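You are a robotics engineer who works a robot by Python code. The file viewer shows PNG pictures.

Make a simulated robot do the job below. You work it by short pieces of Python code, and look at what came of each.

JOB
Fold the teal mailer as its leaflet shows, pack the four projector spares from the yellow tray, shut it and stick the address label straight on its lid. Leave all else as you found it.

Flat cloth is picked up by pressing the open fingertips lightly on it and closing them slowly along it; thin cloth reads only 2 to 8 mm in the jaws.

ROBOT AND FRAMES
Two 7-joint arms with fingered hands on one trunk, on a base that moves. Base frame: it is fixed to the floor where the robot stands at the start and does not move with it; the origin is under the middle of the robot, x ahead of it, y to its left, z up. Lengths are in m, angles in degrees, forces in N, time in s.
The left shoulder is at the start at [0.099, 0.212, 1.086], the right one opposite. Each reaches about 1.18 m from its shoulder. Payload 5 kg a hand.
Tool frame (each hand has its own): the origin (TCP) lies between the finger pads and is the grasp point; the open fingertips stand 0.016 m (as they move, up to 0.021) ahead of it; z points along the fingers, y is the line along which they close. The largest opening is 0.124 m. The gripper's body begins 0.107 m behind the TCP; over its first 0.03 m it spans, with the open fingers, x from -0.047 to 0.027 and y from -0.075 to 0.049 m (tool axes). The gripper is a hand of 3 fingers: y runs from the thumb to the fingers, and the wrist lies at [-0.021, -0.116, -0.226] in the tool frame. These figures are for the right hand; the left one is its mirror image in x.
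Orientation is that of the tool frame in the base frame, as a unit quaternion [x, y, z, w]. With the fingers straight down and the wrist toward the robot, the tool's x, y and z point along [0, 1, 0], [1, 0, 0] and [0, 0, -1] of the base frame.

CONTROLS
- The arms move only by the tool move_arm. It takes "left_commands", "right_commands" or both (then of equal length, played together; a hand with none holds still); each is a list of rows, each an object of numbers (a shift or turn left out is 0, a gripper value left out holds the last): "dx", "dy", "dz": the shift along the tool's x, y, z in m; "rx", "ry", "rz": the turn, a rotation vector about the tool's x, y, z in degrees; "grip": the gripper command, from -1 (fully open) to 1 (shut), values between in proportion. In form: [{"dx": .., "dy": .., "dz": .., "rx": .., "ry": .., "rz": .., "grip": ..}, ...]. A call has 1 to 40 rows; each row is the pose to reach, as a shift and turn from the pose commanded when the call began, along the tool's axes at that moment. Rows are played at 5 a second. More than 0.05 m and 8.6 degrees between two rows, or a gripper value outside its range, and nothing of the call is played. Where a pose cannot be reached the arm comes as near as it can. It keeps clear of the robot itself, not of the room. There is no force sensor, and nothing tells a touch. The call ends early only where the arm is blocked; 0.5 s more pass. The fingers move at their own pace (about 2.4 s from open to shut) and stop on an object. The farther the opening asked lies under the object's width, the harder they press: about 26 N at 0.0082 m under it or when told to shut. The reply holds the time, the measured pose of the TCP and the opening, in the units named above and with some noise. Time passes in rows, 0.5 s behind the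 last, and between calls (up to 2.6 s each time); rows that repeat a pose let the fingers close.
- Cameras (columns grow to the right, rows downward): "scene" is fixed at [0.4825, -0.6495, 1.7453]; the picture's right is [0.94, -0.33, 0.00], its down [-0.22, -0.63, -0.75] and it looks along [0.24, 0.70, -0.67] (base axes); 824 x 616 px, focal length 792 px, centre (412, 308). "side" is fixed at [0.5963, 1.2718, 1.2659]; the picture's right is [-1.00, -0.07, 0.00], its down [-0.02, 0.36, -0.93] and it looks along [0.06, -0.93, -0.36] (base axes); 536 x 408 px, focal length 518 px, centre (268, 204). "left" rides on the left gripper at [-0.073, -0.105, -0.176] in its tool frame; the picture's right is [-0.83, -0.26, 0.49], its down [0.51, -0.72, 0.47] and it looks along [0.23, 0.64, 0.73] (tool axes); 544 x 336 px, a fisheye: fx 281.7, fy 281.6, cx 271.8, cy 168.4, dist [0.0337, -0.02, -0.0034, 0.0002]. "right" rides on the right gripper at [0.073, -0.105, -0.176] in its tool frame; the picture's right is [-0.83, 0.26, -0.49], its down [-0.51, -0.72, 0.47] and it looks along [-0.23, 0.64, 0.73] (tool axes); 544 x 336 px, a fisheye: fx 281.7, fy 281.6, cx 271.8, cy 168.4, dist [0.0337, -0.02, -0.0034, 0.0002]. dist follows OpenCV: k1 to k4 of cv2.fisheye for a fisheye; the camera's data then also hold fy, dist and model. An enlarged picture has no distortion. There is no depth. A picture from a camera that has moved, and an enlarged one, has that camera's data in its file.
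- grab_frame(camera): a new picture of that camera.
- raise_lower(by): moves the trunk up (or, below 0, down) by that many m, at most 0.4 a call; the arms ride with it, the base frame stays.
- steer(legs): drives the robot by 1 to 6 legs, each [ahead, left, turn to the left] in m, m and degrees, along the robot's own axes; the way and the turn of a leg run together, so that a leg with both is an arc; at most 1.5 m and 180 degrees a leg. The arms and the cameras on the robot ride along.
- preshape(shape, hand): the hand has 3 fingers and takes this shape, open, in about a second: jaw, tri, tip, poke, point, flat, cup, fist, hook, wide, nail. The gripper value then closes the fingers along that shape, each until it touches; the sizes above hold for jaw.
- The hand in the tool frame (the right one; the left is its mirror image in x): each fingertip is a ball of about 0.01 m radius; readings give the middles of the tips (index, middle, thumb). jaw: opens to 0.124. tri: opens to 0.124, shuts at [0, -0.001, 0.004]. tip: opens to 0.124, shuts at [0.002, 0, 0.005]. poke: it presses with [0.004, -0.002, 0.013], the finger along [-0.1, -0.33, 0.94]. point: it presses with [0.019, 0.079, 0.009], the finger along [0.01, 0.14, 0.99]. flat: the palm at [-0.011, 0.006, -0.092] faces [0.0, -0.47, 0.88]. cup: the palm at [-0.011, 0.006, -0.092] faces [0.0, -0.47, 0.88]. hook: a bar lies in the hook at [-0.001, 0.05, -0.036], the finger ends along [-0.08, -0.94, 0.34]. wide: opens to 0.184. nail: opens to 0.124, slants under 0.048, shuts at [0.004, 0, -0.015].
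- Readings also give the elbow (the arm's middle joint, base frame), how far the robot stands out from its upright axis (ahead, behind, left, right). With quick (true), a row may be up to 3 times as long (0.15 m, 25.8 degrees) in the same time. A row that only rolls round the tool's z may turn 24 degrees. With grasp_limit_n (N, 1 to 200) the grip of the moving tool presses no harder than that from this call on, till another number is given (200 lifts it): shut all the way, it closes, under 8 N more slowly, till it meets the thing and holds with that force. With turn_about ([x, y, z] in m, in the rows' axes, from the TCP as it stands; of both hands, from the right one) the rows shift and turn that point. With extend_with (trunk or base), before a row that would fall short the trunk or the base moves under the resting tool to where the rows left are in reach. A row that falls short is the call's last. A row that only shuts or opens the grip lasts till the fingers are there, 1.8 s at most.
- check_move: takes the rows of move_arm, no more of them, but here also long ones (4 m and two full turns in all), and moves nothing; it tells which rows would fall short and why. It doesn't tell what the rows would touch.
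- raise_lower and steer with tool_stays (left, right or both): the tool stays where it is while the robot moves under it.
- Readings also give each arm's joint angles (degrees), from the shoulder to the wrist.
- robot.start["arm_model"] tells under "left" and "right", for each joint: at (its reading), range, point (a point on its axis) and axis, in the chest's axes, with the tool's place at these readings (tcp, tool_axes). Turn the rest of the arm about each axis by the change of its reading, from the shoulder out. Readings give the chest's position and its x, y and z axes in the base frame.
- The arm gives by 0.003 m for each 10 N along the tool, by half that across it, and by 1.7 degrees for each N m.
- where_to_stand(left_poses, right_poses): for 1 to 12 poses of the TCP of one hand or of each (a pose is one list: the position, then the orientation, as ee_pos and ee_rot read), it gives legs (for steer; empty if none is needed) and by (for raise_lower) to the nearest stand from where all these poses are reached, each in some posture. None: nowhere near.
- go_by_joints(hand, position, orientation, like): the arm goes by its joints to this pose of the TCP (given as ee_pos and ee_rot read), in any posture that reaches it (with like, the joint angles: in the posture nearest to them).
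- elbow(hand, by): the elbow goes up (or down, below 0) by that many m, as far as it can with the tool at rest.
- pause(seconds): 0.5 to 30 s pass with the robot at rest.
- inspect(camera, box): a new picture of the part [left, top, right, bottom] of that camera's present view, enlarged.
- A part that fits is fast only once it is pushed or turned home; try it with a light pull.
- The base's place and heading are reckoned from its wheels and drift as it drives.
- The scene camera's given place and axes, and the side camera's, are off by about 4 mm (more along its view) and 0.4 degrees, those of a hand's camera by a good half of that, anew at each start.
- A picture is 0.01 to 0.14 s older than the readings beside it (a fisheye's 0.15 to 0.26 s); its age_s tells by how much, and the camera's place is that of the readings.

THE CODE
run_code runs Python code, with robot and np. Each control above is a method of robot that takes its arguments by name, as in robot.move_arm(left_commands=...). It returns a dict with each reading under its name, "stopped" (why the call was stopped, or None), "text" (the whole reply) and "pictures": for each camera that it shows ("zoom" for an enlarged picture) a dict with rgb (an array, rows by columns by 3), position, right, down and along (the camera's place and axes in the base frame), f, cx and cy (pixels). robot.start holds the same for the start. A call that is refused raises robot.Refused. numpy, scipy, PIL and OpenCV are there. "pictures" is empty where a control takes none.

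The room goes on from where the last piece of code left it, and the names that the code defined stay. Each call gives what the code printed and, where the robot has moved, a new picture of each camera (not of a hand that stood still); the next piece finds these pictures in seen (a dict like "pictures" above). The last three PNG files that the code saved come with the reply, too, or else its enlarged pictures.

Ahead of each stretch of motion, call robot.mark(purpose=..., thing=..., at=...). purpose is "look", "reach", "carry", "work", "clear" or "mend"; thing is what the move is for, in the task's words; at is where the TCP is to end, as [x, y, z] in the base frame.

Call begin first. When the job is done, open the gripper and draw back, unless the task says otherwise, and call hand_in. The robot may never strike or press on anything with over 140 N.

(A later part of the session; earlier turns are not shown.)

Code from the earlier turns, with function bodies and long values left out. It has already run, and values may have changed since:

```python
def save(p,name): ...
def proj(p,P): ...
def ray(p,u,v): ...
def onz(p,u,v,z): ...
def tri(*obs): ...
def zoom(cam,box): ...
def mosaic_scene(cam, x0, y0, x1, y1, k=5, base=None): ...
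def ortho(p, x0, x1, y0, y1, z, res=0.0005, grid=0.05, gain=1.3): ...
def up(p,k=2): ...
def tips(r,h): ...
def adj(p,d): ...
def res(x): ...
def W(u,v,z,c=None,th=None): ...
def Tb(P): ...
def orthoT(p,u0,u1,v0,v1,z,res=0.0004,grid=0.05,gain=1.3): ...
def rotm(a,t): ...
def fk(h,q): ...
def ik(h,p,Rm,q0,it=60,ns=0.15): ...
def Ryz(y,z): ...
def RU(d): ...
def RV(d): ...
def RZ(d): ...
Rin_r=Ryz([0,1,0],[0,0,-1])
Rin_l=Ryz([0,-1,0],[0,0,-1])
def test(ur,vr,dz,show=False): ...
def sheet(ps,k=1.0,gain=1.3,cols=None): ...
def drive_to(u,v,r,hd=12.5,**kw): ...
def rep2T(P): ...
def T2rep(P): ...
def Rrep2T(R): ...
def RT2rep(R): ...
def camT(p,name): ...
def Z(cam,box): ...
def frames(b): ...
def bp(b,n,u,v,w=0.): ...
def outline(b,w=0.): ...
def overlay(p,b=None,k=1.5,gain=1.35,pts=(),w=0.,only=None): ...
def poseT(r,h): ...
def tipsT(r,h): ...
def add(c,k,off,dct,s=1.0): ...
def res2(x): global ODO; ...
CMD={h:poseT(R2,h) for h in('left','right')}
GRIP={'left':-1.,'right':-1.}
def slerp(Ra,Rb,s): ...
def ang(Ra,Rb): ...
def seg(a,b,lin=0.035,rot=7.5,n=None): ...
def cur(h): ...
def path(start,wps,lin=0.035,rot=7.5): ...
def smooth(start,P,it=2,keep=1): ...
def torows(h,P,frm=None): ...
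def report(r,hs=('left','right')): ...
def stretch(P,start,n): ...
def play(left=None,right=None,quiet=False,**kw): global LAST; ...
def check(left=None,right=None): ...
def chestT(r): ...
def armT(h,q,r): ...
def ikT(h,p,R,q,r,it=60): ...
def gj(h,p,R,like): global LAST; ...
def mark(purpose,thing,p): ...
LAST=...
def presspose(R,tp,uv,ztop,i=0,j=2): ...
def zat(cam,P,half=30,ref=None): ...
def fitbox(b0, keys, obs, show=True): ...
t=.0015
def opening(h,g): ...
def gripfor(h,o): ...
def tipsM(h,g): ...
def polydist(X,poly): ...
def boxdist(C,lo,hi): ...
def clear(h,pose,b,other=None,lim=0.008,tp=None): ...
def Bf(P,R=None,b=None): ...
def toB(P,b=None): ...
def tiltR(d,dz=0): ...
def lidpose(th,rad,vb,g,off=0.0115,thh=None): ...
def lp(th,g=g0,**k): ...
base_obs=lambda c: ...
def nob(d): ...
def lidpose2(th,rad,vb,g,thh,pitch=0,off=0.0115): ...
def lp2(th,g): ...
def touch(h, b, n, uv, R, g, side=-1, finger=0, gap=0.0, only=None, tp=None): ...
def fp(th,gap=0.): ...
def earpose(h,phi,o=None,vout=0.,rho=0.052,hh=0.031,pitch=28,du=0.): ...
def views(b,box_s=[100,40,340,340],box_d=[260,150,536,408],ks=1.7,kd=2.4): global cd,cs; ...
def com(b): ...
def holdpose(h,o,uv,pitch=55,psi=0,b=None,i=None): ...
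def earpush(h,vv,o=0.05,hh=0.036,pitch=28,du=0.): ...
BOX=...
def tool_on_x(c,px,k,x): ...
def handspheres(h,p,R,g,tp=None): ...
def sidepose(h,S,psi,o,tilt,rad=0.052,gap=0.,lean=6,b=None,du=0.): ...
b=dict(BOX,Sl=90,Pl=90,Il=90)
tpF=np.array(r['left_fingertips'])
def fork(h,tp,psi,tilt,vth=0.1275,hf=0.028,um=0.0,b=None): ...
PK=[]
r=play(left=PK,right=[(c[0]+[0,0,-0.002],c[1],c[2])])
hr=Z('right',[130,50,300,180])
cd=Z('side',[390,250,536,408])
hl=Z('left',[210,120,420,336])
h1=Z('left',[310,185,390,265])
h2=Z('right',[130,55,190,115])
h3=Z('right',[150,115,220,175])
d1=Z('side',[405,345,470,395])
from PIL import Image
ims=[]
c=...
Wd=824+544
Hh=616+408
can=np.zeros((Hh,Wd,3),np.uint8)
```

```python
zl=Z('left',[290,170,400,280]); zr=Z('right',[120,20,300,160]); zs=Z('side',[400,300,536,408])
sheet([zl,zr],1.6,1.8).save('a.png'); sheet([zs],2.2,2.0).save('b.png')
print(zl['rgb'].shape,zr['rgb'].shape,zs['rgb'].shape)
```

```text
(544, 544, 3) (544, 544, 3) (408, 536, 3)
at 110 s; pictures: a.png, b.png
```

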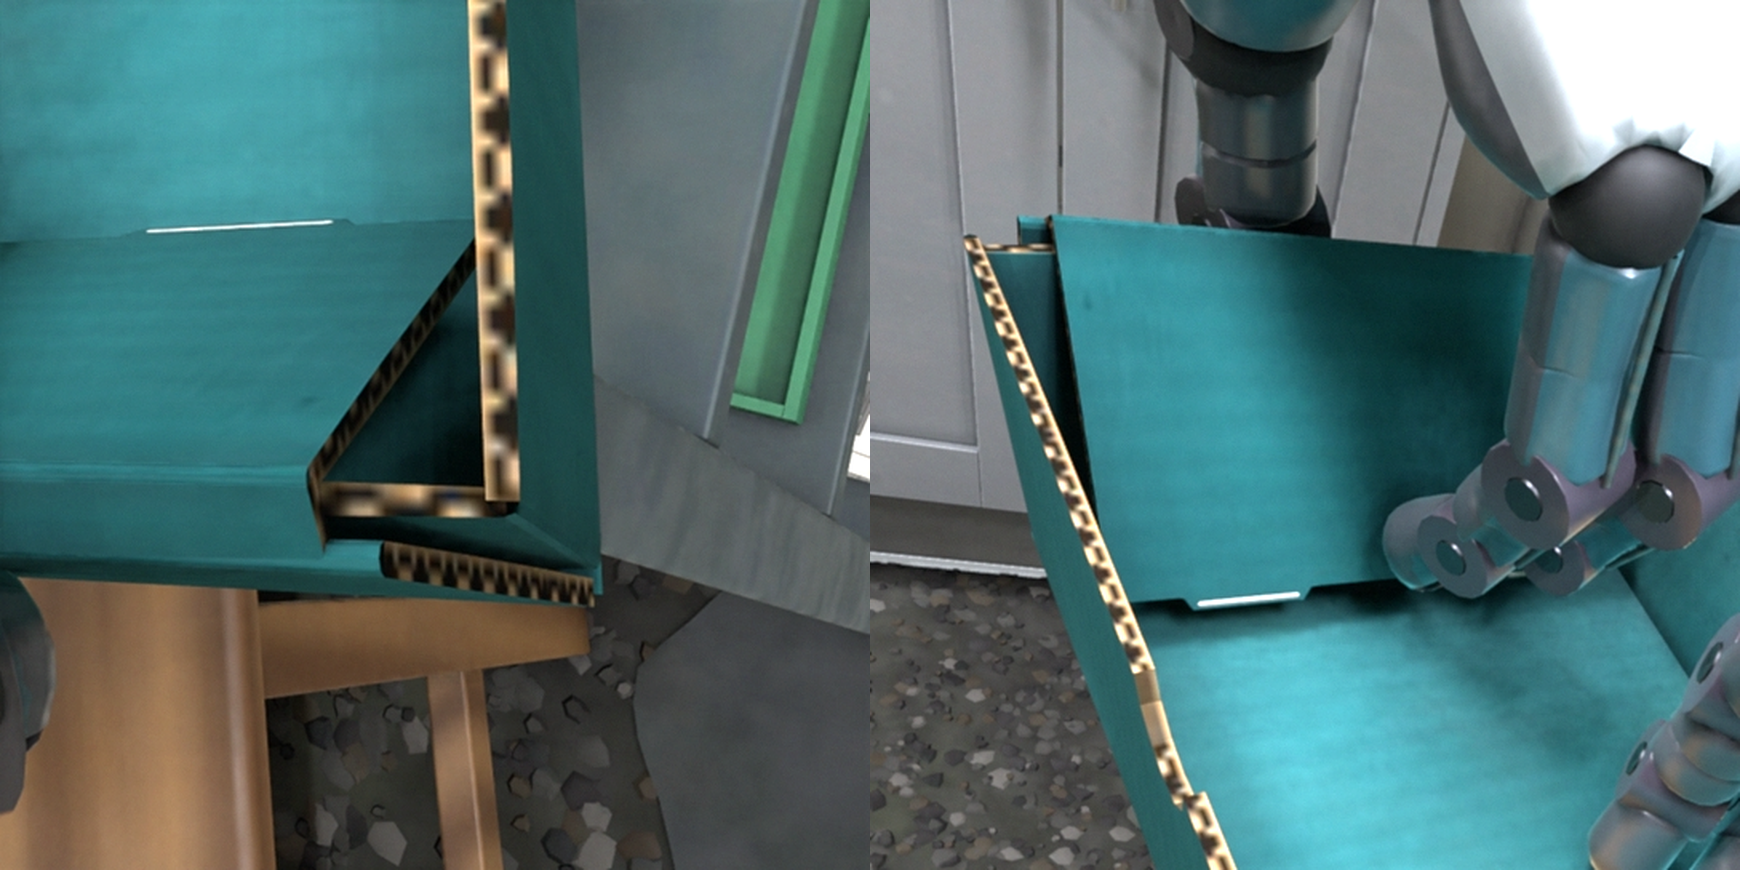

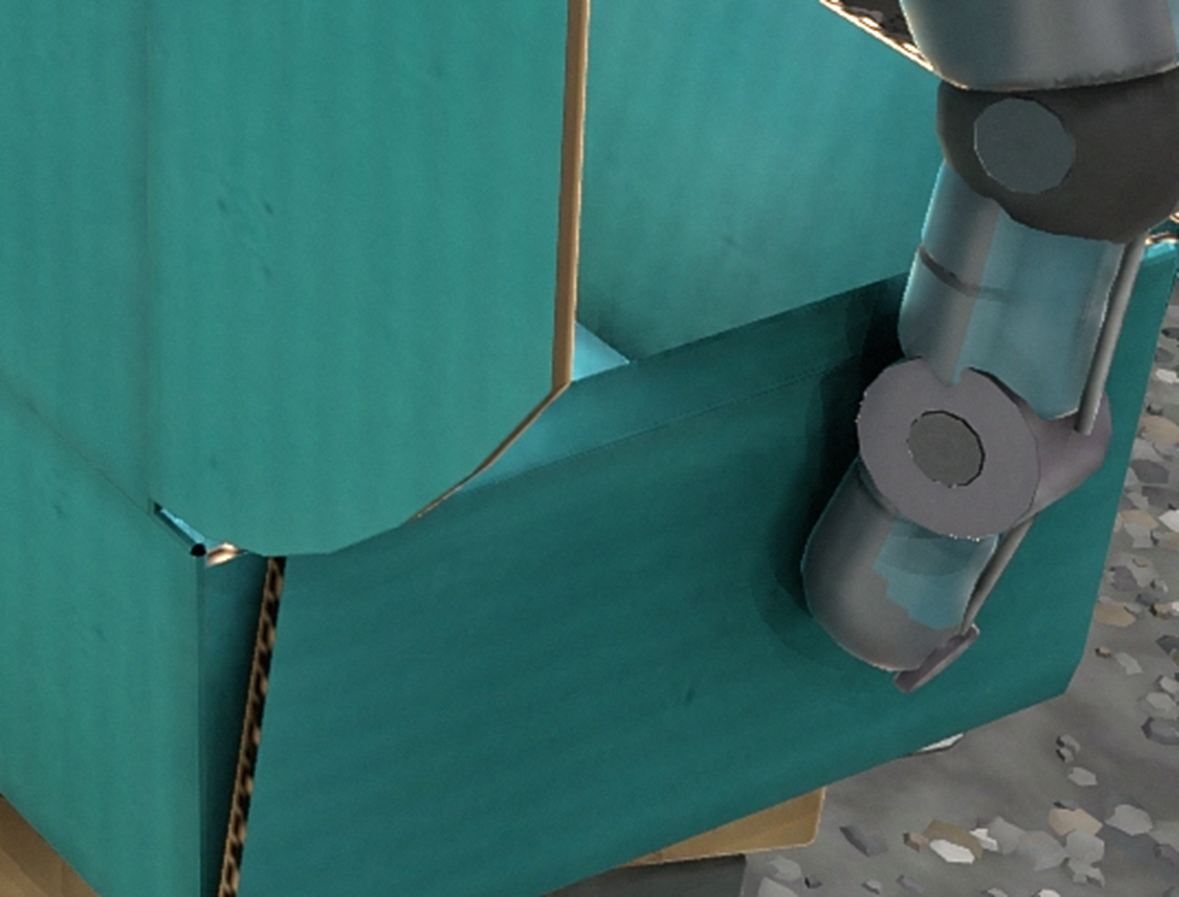

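```python
b0=dict(BOX,Sl=88,Pl=70,Il=80)
obs=[(zl,1.6,'Sl',(-0.0755,0.189),(384,560)),(zl,1.6,'Sl',(-0.0755,0.1155),(592,593)),(zl,1.6,'F',(-0.147,0.113),(503,500)),
(zl,1.6,'Il',(-0.0713,0.195),(315,480)),(zl,1.6,'Il',(-0.026,0.2662,-0.0015),(125,235)),(zl,1.6,'Il',(-0.053,0.2662,-0.0015),(355,222)),
(zr,1.6,'F',(-0.147,0.113),(102,238)),(zr,1.6,'Il',(-0.0713,0.195),(180,222)),(zr,1.6,'Il',(-0.053,0.2662,-0.0015),(313,600)),(zr,1.6,'Il',(-0.026,0.2662,-0.0015),(442,585)),
(zs,2.2,'B',(0.147,0.113),(197,551)),(zs,2.2,'Sl',(-0.0755,0.1155,-0.0015),(1065,693)),(zs,2.2,'lid',(0.147,0.1045),(157,507))]
b1=fitbox(b0,['u','v','yaw','F','B','Sl','Pl','Il'],obs)
r=LAST
print(np.round(toB(tipsT(r,'left'),b1),4)); print(np.round(toB(tipsT(r,'right'),b1),4))
I=sheet([overlay(zl,b1,1.6,1.8),overlay(zr,b1,1.6,1.8)]); I.save('a.png'); overlay(zs,b1,2.2,2.0).save('b.png')
for h in('left','right'): print(h,CMD[h][0],GRIP[h])
```

```text
{'u': -0.0795, 'v': 0.2214, 'yaw': 14.6053, 'F': 81.3052, 'B': 82.8486, 'Sl': 87.1953, 'Pl': 68.7597, 'Il': 86.9238} res mm [-1.5  0.1  0.1 -2.1 -0.4 -0.9 -1.   0.2  1.1 -0.8 -0.3  0.1 -0.4  0.
  0.8  0.1  0.6 -0.8 -1.6  0.4  0.4  0.1  2.6  0.7 -0.2  0.4]
[[-0.0042  0.0747  0.0318]
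 [ 0.0186  0.0798  0.0331]
 [-0.0226  0.1294  0.0437]]
[[ 0.0164 -0.0061  0.0156]
 [ 0.0327 -0.0216  0.0122]
 [-0.0455 -0.0809  0.0126]]
left [-0.11415521  0.32112125  0.88846558] 1.0
right [-0.0780207   0.17246803  0.86234614] 0.13043478260869557
at 110 s; pictures: a.png, b.png
```

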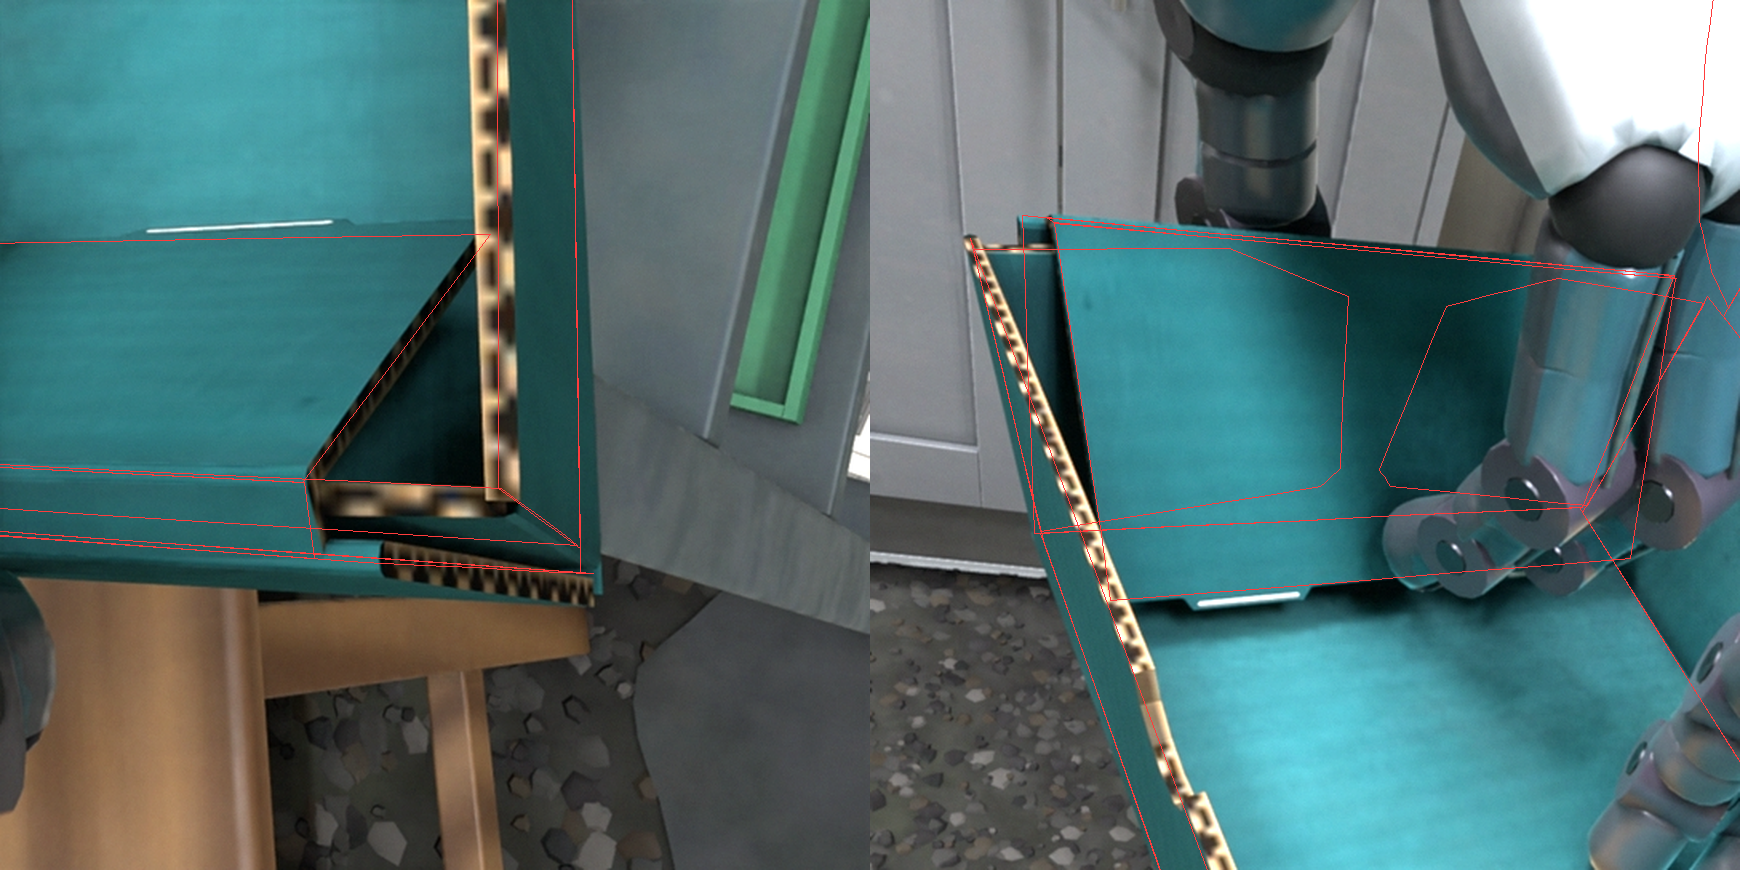

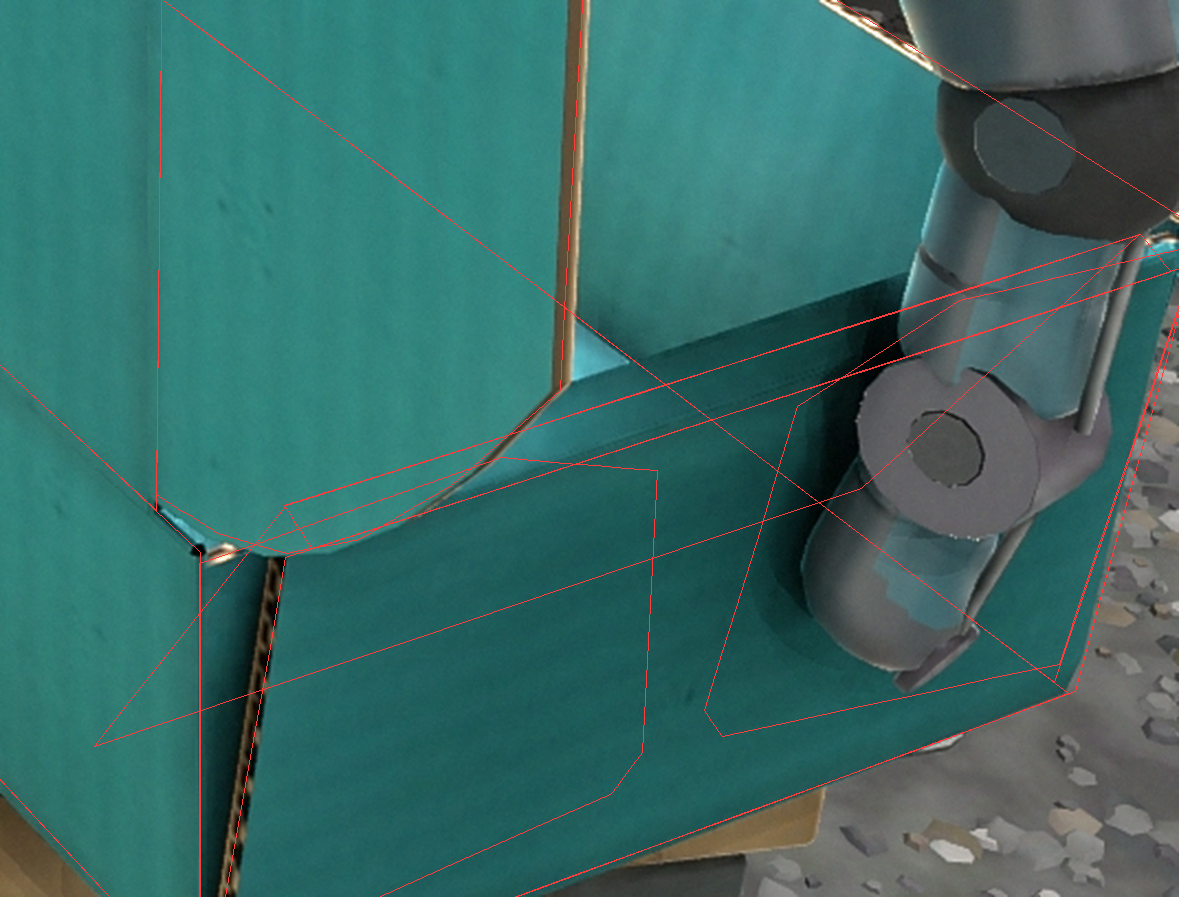

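```python
import linecache
print(fork.__code__.co_filename, sidepose.__code__.co_filename, earpush.__code__.co_filename)
ks=[k for k in linecache.cache.keys() if not k.endswith('.py') or 'piece' in k]
print(ks[-50:])
```

```text
code63 code58 code56
['code21', 'code22', 'code23', 'code24', 'code25', 'code26', 'code27', 'code28', 'code29', 'code30', 'code31', 'code32', 'code33', 'code34', 'code35', 'code36', 'code37', 'code38', 'code39', 'code40', 'code41', 'code42', 'code43', 'code44', 'code45', 'code46', 'code47', 'code48', 'code49', 'code50', 'code51', 'code52', 'code53', 'code54', 'code55', 'code56', 'code57', 'code58', 'code59', 'code60', 'code61', 'code62', 'code63', 'code64', 'code65', 'code66', 'code67', 'code68', 'code69', 'code70']
at 110 s; pictures: none, as the robot has not moved
```

```python
BOX=dict(b1,v=0.222,yaw=14.8)
bE=dict(BOX,Pl=60,Il=76,Sl=88)
g46=gripfor('left',0.046); tp46=tipsM('left',g46)
ps,w=fork('left',tp46,0,8,vth=0.130,hf=0.033,um=0.0); LE=(ps[0],ps[1],g46); print(w.round(4))
PL=path(cur('left'),[LE]); PL=[(p,R,g46) for p,R,g in PL]; print(len(PL))
def squeeze(vv,o,hh=0.04,pitch=28): return earpush('right',vv,o,hh,pitch)
for pitch in(24,28,34):
  for vv in(0.2,0.17,0.14,0.12,0.10):
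    print(pitch,vv,clear('right',squeeze(vv,0.184,0.038,pitch),bE,LE,lim=0.006))
  for o in(0.165,0.152):
    print(pitch,'o',o,clear('right',squeeze(0.10,o,0.038,pitch),bE,LE,lim=0.004),clear('right',squeeze(0.10,o,0.038,pitch),dict(bE,F=90,B=90),LE,lim=0.004))
print(toB(cur('right')[0]), cur('right')[1].round(2))
```

```text
[[-0.0159  0.0658  0.0304]
 [ 0.0085  0.0658  0.033 ]
 [-0.0085  0.13    0.0419]]
5
24 0.2 {}
24 0.17 {}
24 0.14 {'thumb-Fr': -7}
24 0.12 {'thumb-Fr': -17, 'index-Br': -1, 'middle-Br': 5}
24 0.1 {'thumb-F': -6, 'thumb-Fr': -13, 'index-B': 3, 'middle-Br': -11, 'index-Br': -9}
24 o 0.165 {'thumb-F': -4, 'thumbtip-F': 0, 'thumb-Fr': -14, 'thumbtip-Fr': 3, 'index-B': -3, 'indextip-B': 0, 'middletip-B': 3, 'index-Br': -12, 'middle-Br': -6, 'middletip-Br': 4} {'thumb-F': -3, 'thumb-Fr': -17, 'index-B': 3, 'middle-Br': -6, 'index-Br': -4}
24 o 0.152 {'thumbtip-F': -7, 'thumb-F': -1, 'thumb-Fr': -11, 'thumbtip-Fr': -1, 'index-B': -8, 'indextip-B': -6, 'middletip-B': -4, 'middle-B': 4, 'index-Br': -12, 'middle-Br': -8, 'middletip-Br': -2} {'thumb-F': -3, 'thumbtip-F': -1, 'thumb-Fr': -17, 'thumbtip-Fr': 3, 'index-B': -2, 'indextip-B': -1, 'middletip-B': -1, 'index-Br': -9, 'middle-Br': -2, 'middletip-Br': 1}
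28 0.2 {}
28 0.17 {}
28 0.14 {'thumb-Fr': -8}
28 0.12 {'thumb-Fr': -16, 'index-Br': -1, 'middle-Br': 3}
28 0.1 {'thumb-F': -7, 'thumb-Fr': -14, 'index-B': 2, 'middle-Br': -10, 'index-Br': -8, 'index-Dr': 4}
28 o 0.165 {'thumb-F': -4, 'thumbtip-F': 0, 'thumb-Fr': -14, 'thumbtip-Fr': 3, 'index-B': -4, 'indextip-B': 0, 'middletip-B': 3, 'index-Br': -8, 'middle-Br': -7, 'middletip-Br': 3} {'thumb-F': -4, 'thumb-Fr': -17, 'index-B': 2, 'index-Br': -3, 'middle-Br': -3}
28 o 0.152 {'thumbtip-F': -7, 'thumb-F': -1, 'thumb-Fr': -10, 'thumbtip-Fr': -1, 'index-B': -8, 'indextip-B': -6, 'middletip-B': -4, 'middle-B': 4, 'index-Br': -12, 'middle-Br': -9, 'middletip-Br': -2} {'thumb-F': -3, 'thumbtip-F': -1, 'thumb-Fr': -16, 'thumbtip-Fr': 3, 'index-B': -3, 'indextip-B': -1, 'middletip-B': -1, 'index-Br': -8, 'middle-Br': -2, 'middletip-Br': 0}
34 0.2 {}
34 0.17 {}
34 0.14 {'thumb-Fr': -8}
34 0.12 {'thumb-Fr': -14, 'index-Br': 0, 'middle-Br': 3}
34 0.1 {'thumb-F': -8, 'thumb-Fr': -15, 'index-B': 1, 'middle-Br': -7, 'index-Br': -5, 'index-Dr': 0}
34 o 0.165 {'thumb-F': -5, 'thumbtip-F': 0, 'thumb-Fr': -13, 'thumbtip-Fr': 3, 'index-B': -5, 'indextip-B': 0, 'middletip-B': 3, 'index-Br': -8, 'middle-Br': -7, 'middletip-Br': 3, 'index-Dr': 0} {'thumb-F': -5, 'thumb-Fr': -14, 'index-B': 1, 'index-Br': -1, 'middle-Br': 0, 'index-Dr': 1}
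34 o 0.152 {'thumbtip-F': -7, 'thumb-F': -2, 'thumb-Fr': -10, 'thumbtip-Fr': -2, 'index-B': -8, 'indextip-B': -6, 'middletip-B': -4, 'index-Br': -12, 'middle-Br': -6, 'middletip-Br': -3, 'index-Dr': 4} {'thumb-F': -4, 'thumbtip-F': -1, 'thumb-Fr': -15, 'thumbtip-Fr': 2, 'index-B': -4, 'indextip-B': -1, 'middletip-B': -1, 'index-Br': -8, 'middletip-Br': 0, 'middle-Br': 0, 'index-Dr': 0}
[-0.01117491 -0.04827912  0.01084614] [[-0.86  0.5  -0.12]
 [ 0.49  0.87  0.12]
 [ 0.17  0.04 -0.99]]
at 110 s; pictures: none, as the robot has not moved
```

```python
c=cur('right'); sq=lambda vv,o,hh=0.04,du=-0.002: earpush('right',vv,o,hh,28,du)
s0=sq(0.165,0.18)
WR=[(Bf([-0.012,-0.06,0.05]),slerp(c[1],s0[1],0.15),gripfor('right',0.085)),(Bf([-0.02,-0.11,0.10]),slerp(c[1],s0[1],0.45),gripfor('right',0.115)),(Bf([-0.018,-0.165,0.085]),slerp(c[1],s0[1],0.78),gripfor('right',0.15)),s0+(0.02,),sq(0.14,0.184)+(0.015,),sq(0.124,0.18)+(0.015,)]
PR=smooth(c,path(c,WR),it=1); print(len(PR))
for ps in PR: print(toB(ps[0]).round(3),round(opening('right',ps[2]),3),clear('right',ps,bE,LE,lim=0.008))
check(right=PR+[sq(0.109,0.146)])
```

```text
14
[-0.012 -0.054  0.03 ] 0.082 {}
[-0.013 -0.063  0.049] 0.085 {}
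[-0.015 -0.077  0.067] 0.095 {'thumbnail-F': 5, 'thumbtip-F': 8, 'thumbnail-Fr': 7}
[-0.017 -0.093  0.083] 0.105 {'thumbtip-F': 4, 'thumbnail-F': 6, 'thumbnail-Fr': -2, 'thumbtip-Fr': -2}
[-0.019 -0.11   0.095] 0.115 {'thumbtip-Fr': 3}
[-0.019 -0.128  0.095] 0.127 {}
[-0.019 -0.147  0.09 ] 0.138 {'middlenail-Br': 8, 'middle-Dr': 7}
[-0.017 -0.159  0.082] 0.15 {'middletip-Br': -2, 'middlenail-Br': 5}
[-0.013 -0.161  0.067] 0.16 {'middletip-Br': 4, 'indextip-Br': 4, 'indexnail-Dr': 8}
[-0.007 -0.156  0.05 ] 0.17 {'indextip-Br': 8}
[-0.003 -0.149  0.036] 0.18 {'thumb-Fr': 7}
[-0.002 -0.138  0.032] 0.182 {'thumb-Fr': 1}
[-0.002 -0.125  0.032] 0.184 {'thumb-Fr': -6}
[-0.002 -0.111  0.032] 0.18 {'thumb-Fr': -12, 'indextip-B': 7, 'index-Br': 1, 'middle-Br': 6, 'indextip-Br': 7}
check 15 every row is in reach
right fingertips at the last pose, as now bent (base frame): [[0.543, 0.625, 0.896], [0.549, 0.614, 0.875], [0.46, 0.575, 0.889]]
at 110 s; pictures: scene, side
```

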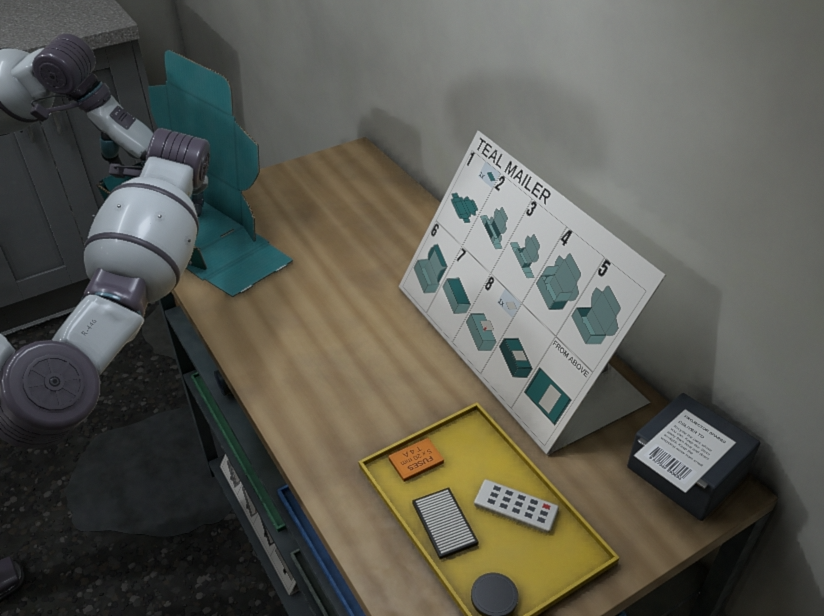

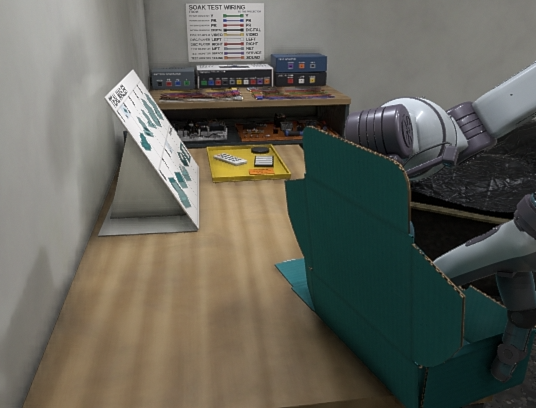

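```python
WR=[(Bf([-0.006,-0.052,0.06]),slerp(c[1],s0[1],0.15),gripfor('right',0.085)),(Bf([-0.012,-0.09,0.115]),slerp(c[1],s0[1],0.4),gripfor('right',0.11)),(Bf([-0.02,-0.18,0.10]),slerp(c[1],s0[1],0.75),gripfor('right',0.15)),sq(0.185,0.18,0.046)+(0.025,),sq(0.145,0.184)+(0.02,)]
PR=smooth(c,path(c,WR),it=1); print(len(PR),[x for x in[clear('right',ps,bE,LE,lim=0.006) for ps in PR] if x])
mark('mend','left inner flap of the teal mailer',LE[0]); r=play(left=PL); print(toB(tipsT(r,'left')).round(4))
mark('reach','front and back walls of the teal mailer',PR[-1][0]); r=play(right=PR); print(r['right_fingertips'],toB(tipsT(r,'right')).round(4))
zl=Z('left',[290,150,430,290]); zr=Z('right',[120,60,400,336]); zs=Z('side',[380,280,536,408])
sheet([overlay(zl,bE,1.6,1.8),overlay(zr,bE,1.6,1.8)]).save('a.png'); overlay(zs,bE,2.0,2.0).save('b.png')
```

```text
15 [{'thumb-Fr': 4}, {'thumb-Fr': -4}]
left at [-0.1131  0.315   0.8934] err mm [-0.8  1.5  1.4] deg [-0.  -0.2 -0.1] w 0.046 q [52, 39, -34, 111, 63, -84, -34]
right at [-0.0769  0.1738  0.87  ] err mm [1.2 1.4 7.7] deg [-0.6 -0.1  0.1] w 0.0776 q [62, 30, -50, 100, 66, -67, -9]
t 111.3 chest [-0.709  0.148  1.312]
[[-0.0159  0.0671  0.032 ]
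 [ 0.0083  0.0677  0.0346]
 [-0.0089  0.1321  0.0439]]
left at [-0.1118  0.315   0.8927] err mm [0.6 1.5 0.7] deg [-0.2  0.   0. ] w 0.0452 q [52, 39, -33, 111, 63, -84, -33]
right at [-0.0522  0.0974  0.8833] err mm [-3.9  1.8  0.5] deg [-0.1 -0.1 -0.3] w 0.1519 q [41, 34, -27, 95, 89, -48, 17]
t 114.8 chest [-0.708  0.149  1.312]
[[0.0091, 0.085, -0.0047], [-0.0153, 0.0851, -0.0045], [-0.0009, -0.0858, -0.0053]] [[ 0.0796 -0.1277  0.0422]
 [ 0.0797 -0.139   0.0206]
 [-0.0912 -0.1321  0.0333]]
at 115 s; pictures: scene, right, left, side, a.png, b.png
```

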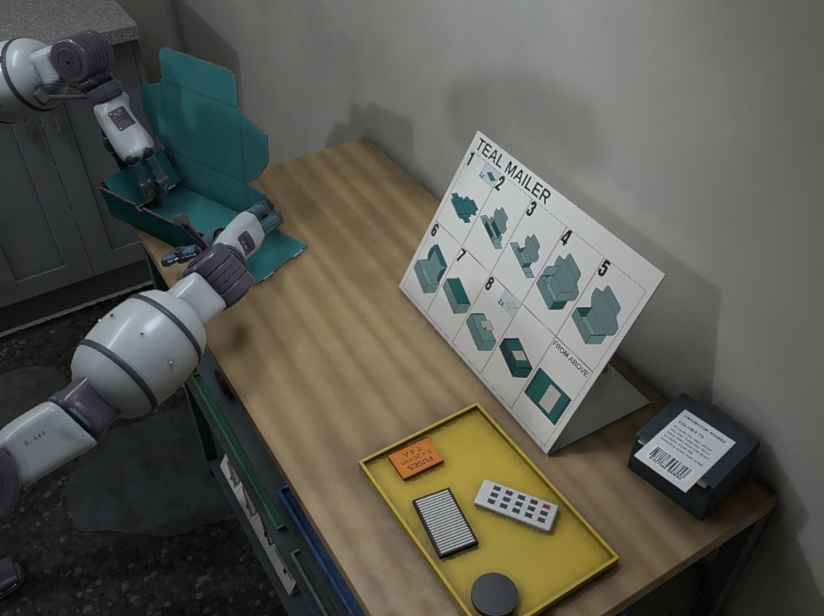

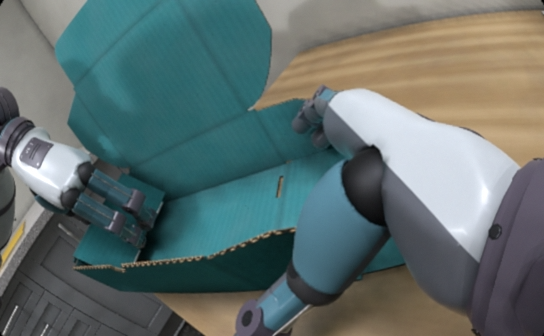

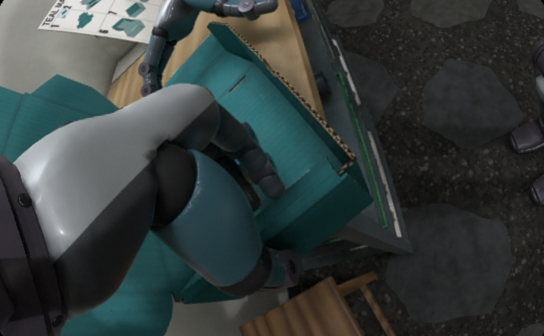

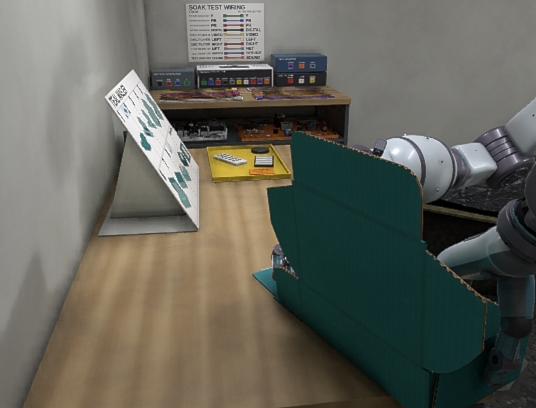

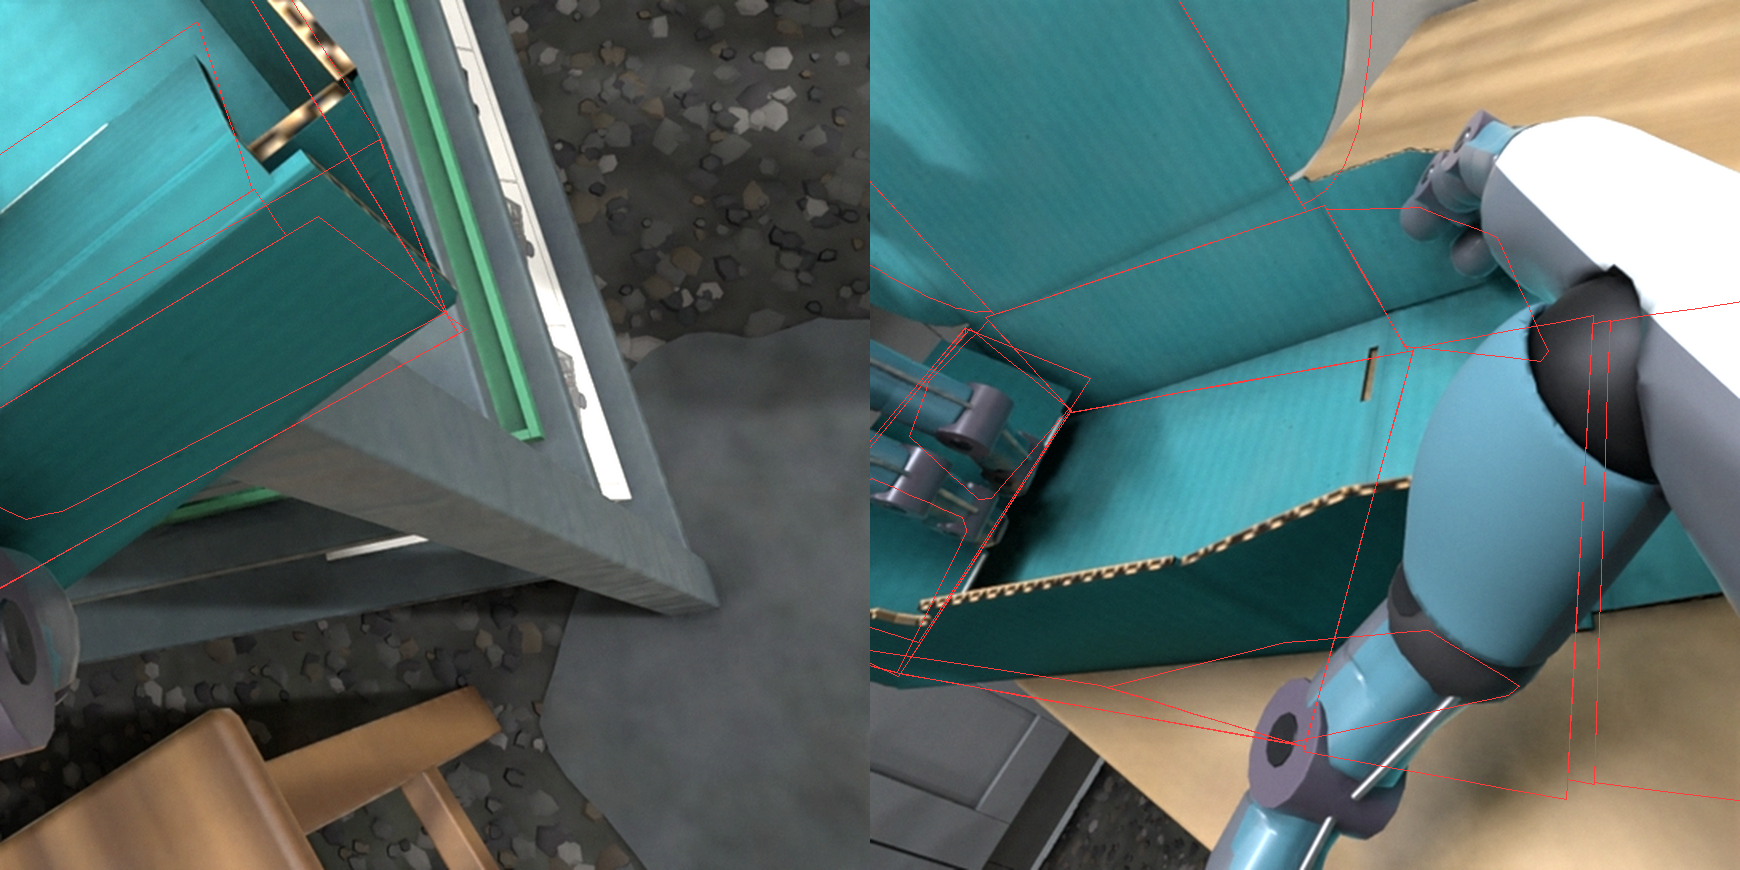

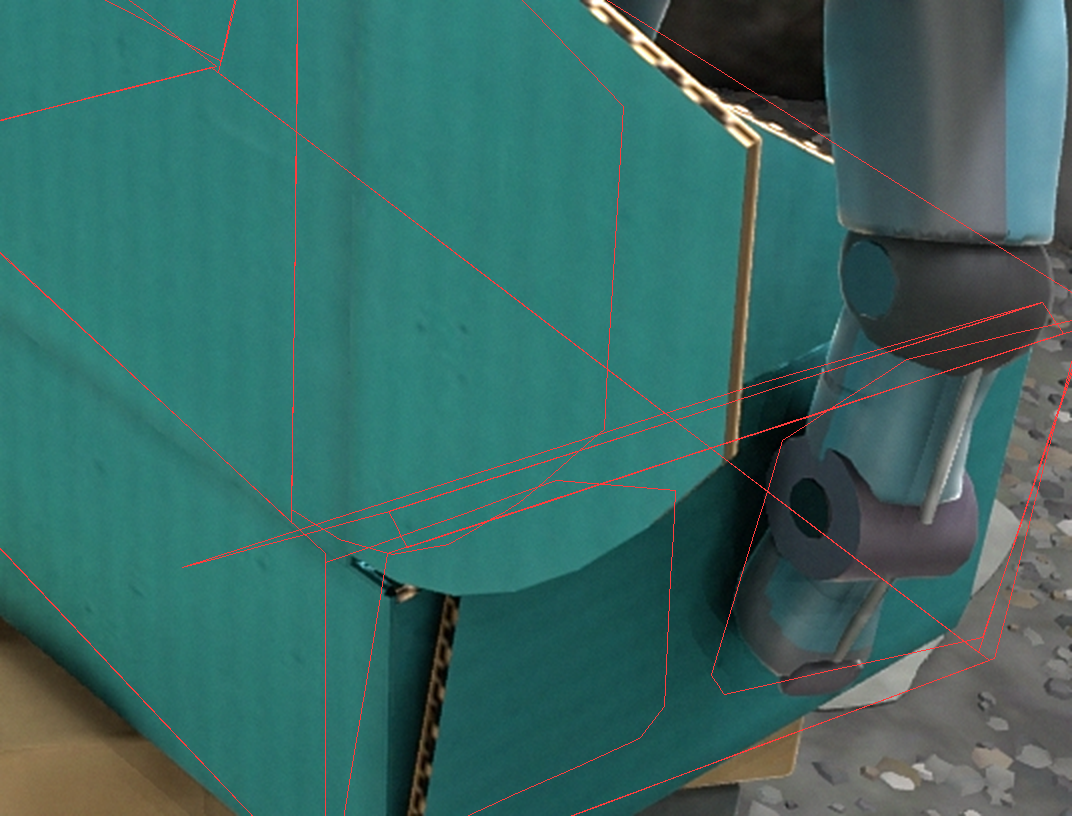

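```python
obs=[(zr,1.6,'base',(0.0742,-0.1155),(522,313)),(zr,1.6,'base',(0.053,-0.109,t),(503,348)),(zr,1.6,'base',(0.026,-0.109,t),(496,400)),(zr,1.6,'lid',(0.1495,-0.1045),(422,181)),
(zr,1.6,'F',(-0.147,0.113),(52,605)),(zr,1.6,'F',(-0.147,-0.113),(310,562)),(zr,1.6,'Fr',(-0.1422,-0.158),(480,490)),(zr,1.6,'Br',(0.1422,-0.158),(540,150)),
(zl,1.6,'Sl',(-0.0755,0.189),(303,157)),(zl,1.6,'Sl',(-0.0755,0.1155,-t),(457,298)),(zl,1.6,'F',(-0.147,0.113),(352,75)),(zl,1.6,'Il',(-0.0713,0.195),(243,143)),(zl,1.6,'Il',(-0.0682,0.2662),(197,57)),
(zs,2.0,'B',(0.147,0.113),(388,597)),(zs,2.0,'lid',(0.147,0.1045),(352,560)),(zs,2.0,'Dl',(0.2105,0.169),(732,455)),(zs,2.0,'Dl',(0.263,0.169),(755,143))]
b2=fitbox(dict(bE,yaw=25),['u','v','yaw','F','B','Sl','Pl','Il','Fr','Br','lid'],obs)
print(toB(tipsT(r,'left'),b2).round(4)); print(toB(tipsT(r,'right'),b2).round(4)); print(clear('right',poseT(r,'right')+(0,),b2,tp=r['right_fingertips']))
cs=Z('scene',[80,100,330,310])
sheet([overlay(zl,b2,1.6,1.8),overlay(zr,b2,1.6,1.8)]).save('a.png'); overlay(cs,b2,1.6,1.6).save('b.png')
```

```text
{'u': -0.0705, 'v': 0.2249, 'yaw': 21.2888, 'F': 97.9149, 'B': 82.8451, 'Sl': 86.7315, 'Pl': 28.2408, 'Il': 116.091, 'Fr': -2.0856, 'Br': 10.6021, 'lid': 1.7726} res mm [  5.2   1.6   4.2   2.    3.1   0.7   2.   -0.1 -60.1  -8.4   5.2 -14.6
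   3.    1.    3.7   2.5   1.3  -1.3   0.4  -3.2 -16.8  10.7   1.2  -0.6
   1.3  -1.1  -0.7  -2.3  -1.4  -1.4  -1.9  -1.   -0.6  -2.7]
[[-0.0165  0.0687  0.031 ]
 [ 0.0073  0.066   0.0335]
 [-0.0021  0.1324  0.0431]]
[[ 0.0552 -0.1353  0.0422]
 [ 0.0541 -0.1466  0.0206]
 [-0.115  -0.1204  0.0333]]
{'middle-Br': 0, 'middletip-Br': 4, 'middlenail-Br': 5, 'indexnail-Br': 6, 'index-Br': 7}
at 115 s; pictures: a.png, b.png
```

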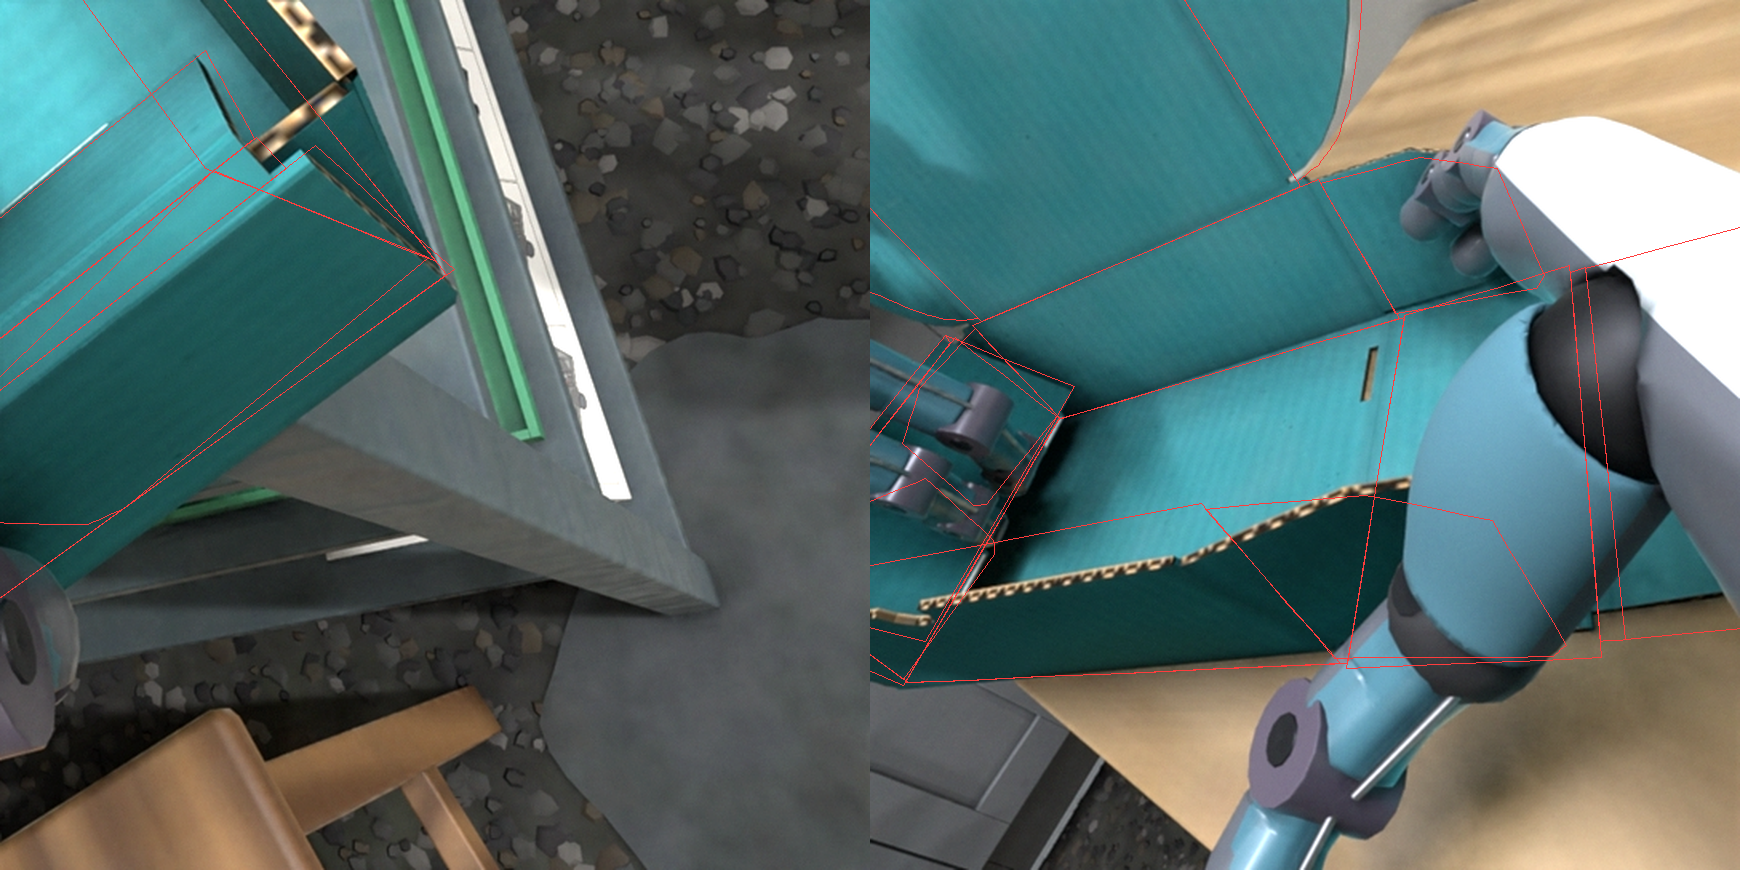

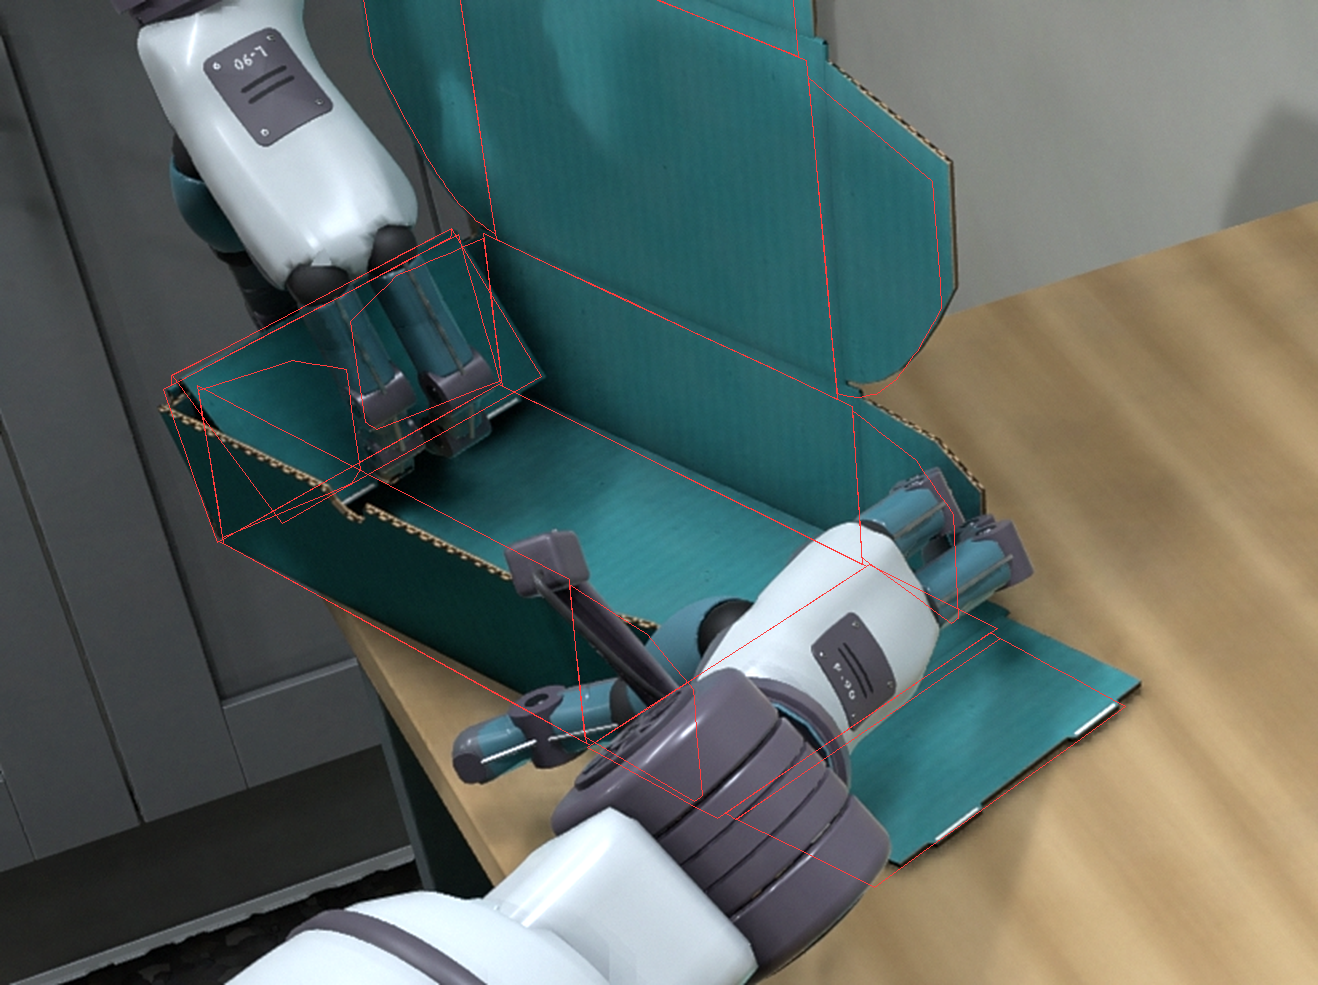

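```python
obs2=[o for o in obs if not(o[0] is zr and o[2]=='F' and o[3][1]>0)]+[(cs,1.6,'F',(-0.147,0.113),(163,408)),(cs,1.6,'Ir',(0.0682,-0.2662,t),(1140,683)),(cs,1.6,'Ir',(-0.0682,-0.2662,t),(900,862)),(cs,1.6,'Dr',(0.263,-0.169),(951,160)),(cs,1.6,'Il',(0.0682,0.2662),(543,377))]
b2=fitbox(dict(bE,yaw=25),['u','v','yaw','F','B','Sl','Pl','Il','Fr','Br','lid'],obs2)
rr=robot.grab_frame(camera='right'); print([k for k in rr.keys()]); print(rr['text'][:600])
print(toB(tipsT(r,'left'),b2).round(4)); print(toB(tipsT(r,'right'),b2).round(4)); print(clear('right',poseT(r,'right')+(0,),b2,tp=r['right_fingertips']))
sheet([overlay(zl,b2,1.6,1.8),overlay(zr,b2,1.6,1.8,pts=tipsT(r,'right'))]).save('a.png'); overlay(cs,b2,1.6,1.6,pts=tipsT(r,'right')).save('b.png')
```

```text
{'u': -0.0675, 'v': 0.2289, 'yaw': 22.6981, 'F': 81.3984, 'B': 83.0847, 'Sl': 86.8979, 'Pl': 58.1025, 'Il': 86.5717, 'Fr': 13.7763, 'Br': 10.9752, 'lid': -1.1731} res mm [ 2.1 -2.   1.7 -2.   1.3 -3.9 -0.4 -2.1  0.2 -1.6  0.7 -0.1  0.4  0.2
  0.5 -0.  -0.3 -1.7 -0.7 -1.3 -0.2 -0.3 -0.4  0.6  1.9  0.7  1.1  1.7
  0.2  2.7  0.1  1.6 -2.7 -0.8 -2.   1.  -2.9  2.  -1.   1.6  0.2 -0.1]
['stopped', 'text', 'taken', 'pictures']
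taken
[[-0.0191  0.0665  0.031 ]
 [ 0.0046  0.0632  0.0335]
 [-0.0032  0.1298  0.0431]]
[[ 0.0476 -0.1392  0.0422]
 [ 0.0461 -0.1504  0.0206]
 [-0.1222 -0.1201  0.0333]]
{'middle-Br': 7}
at 115 s; pictures: a.png, b.png
```

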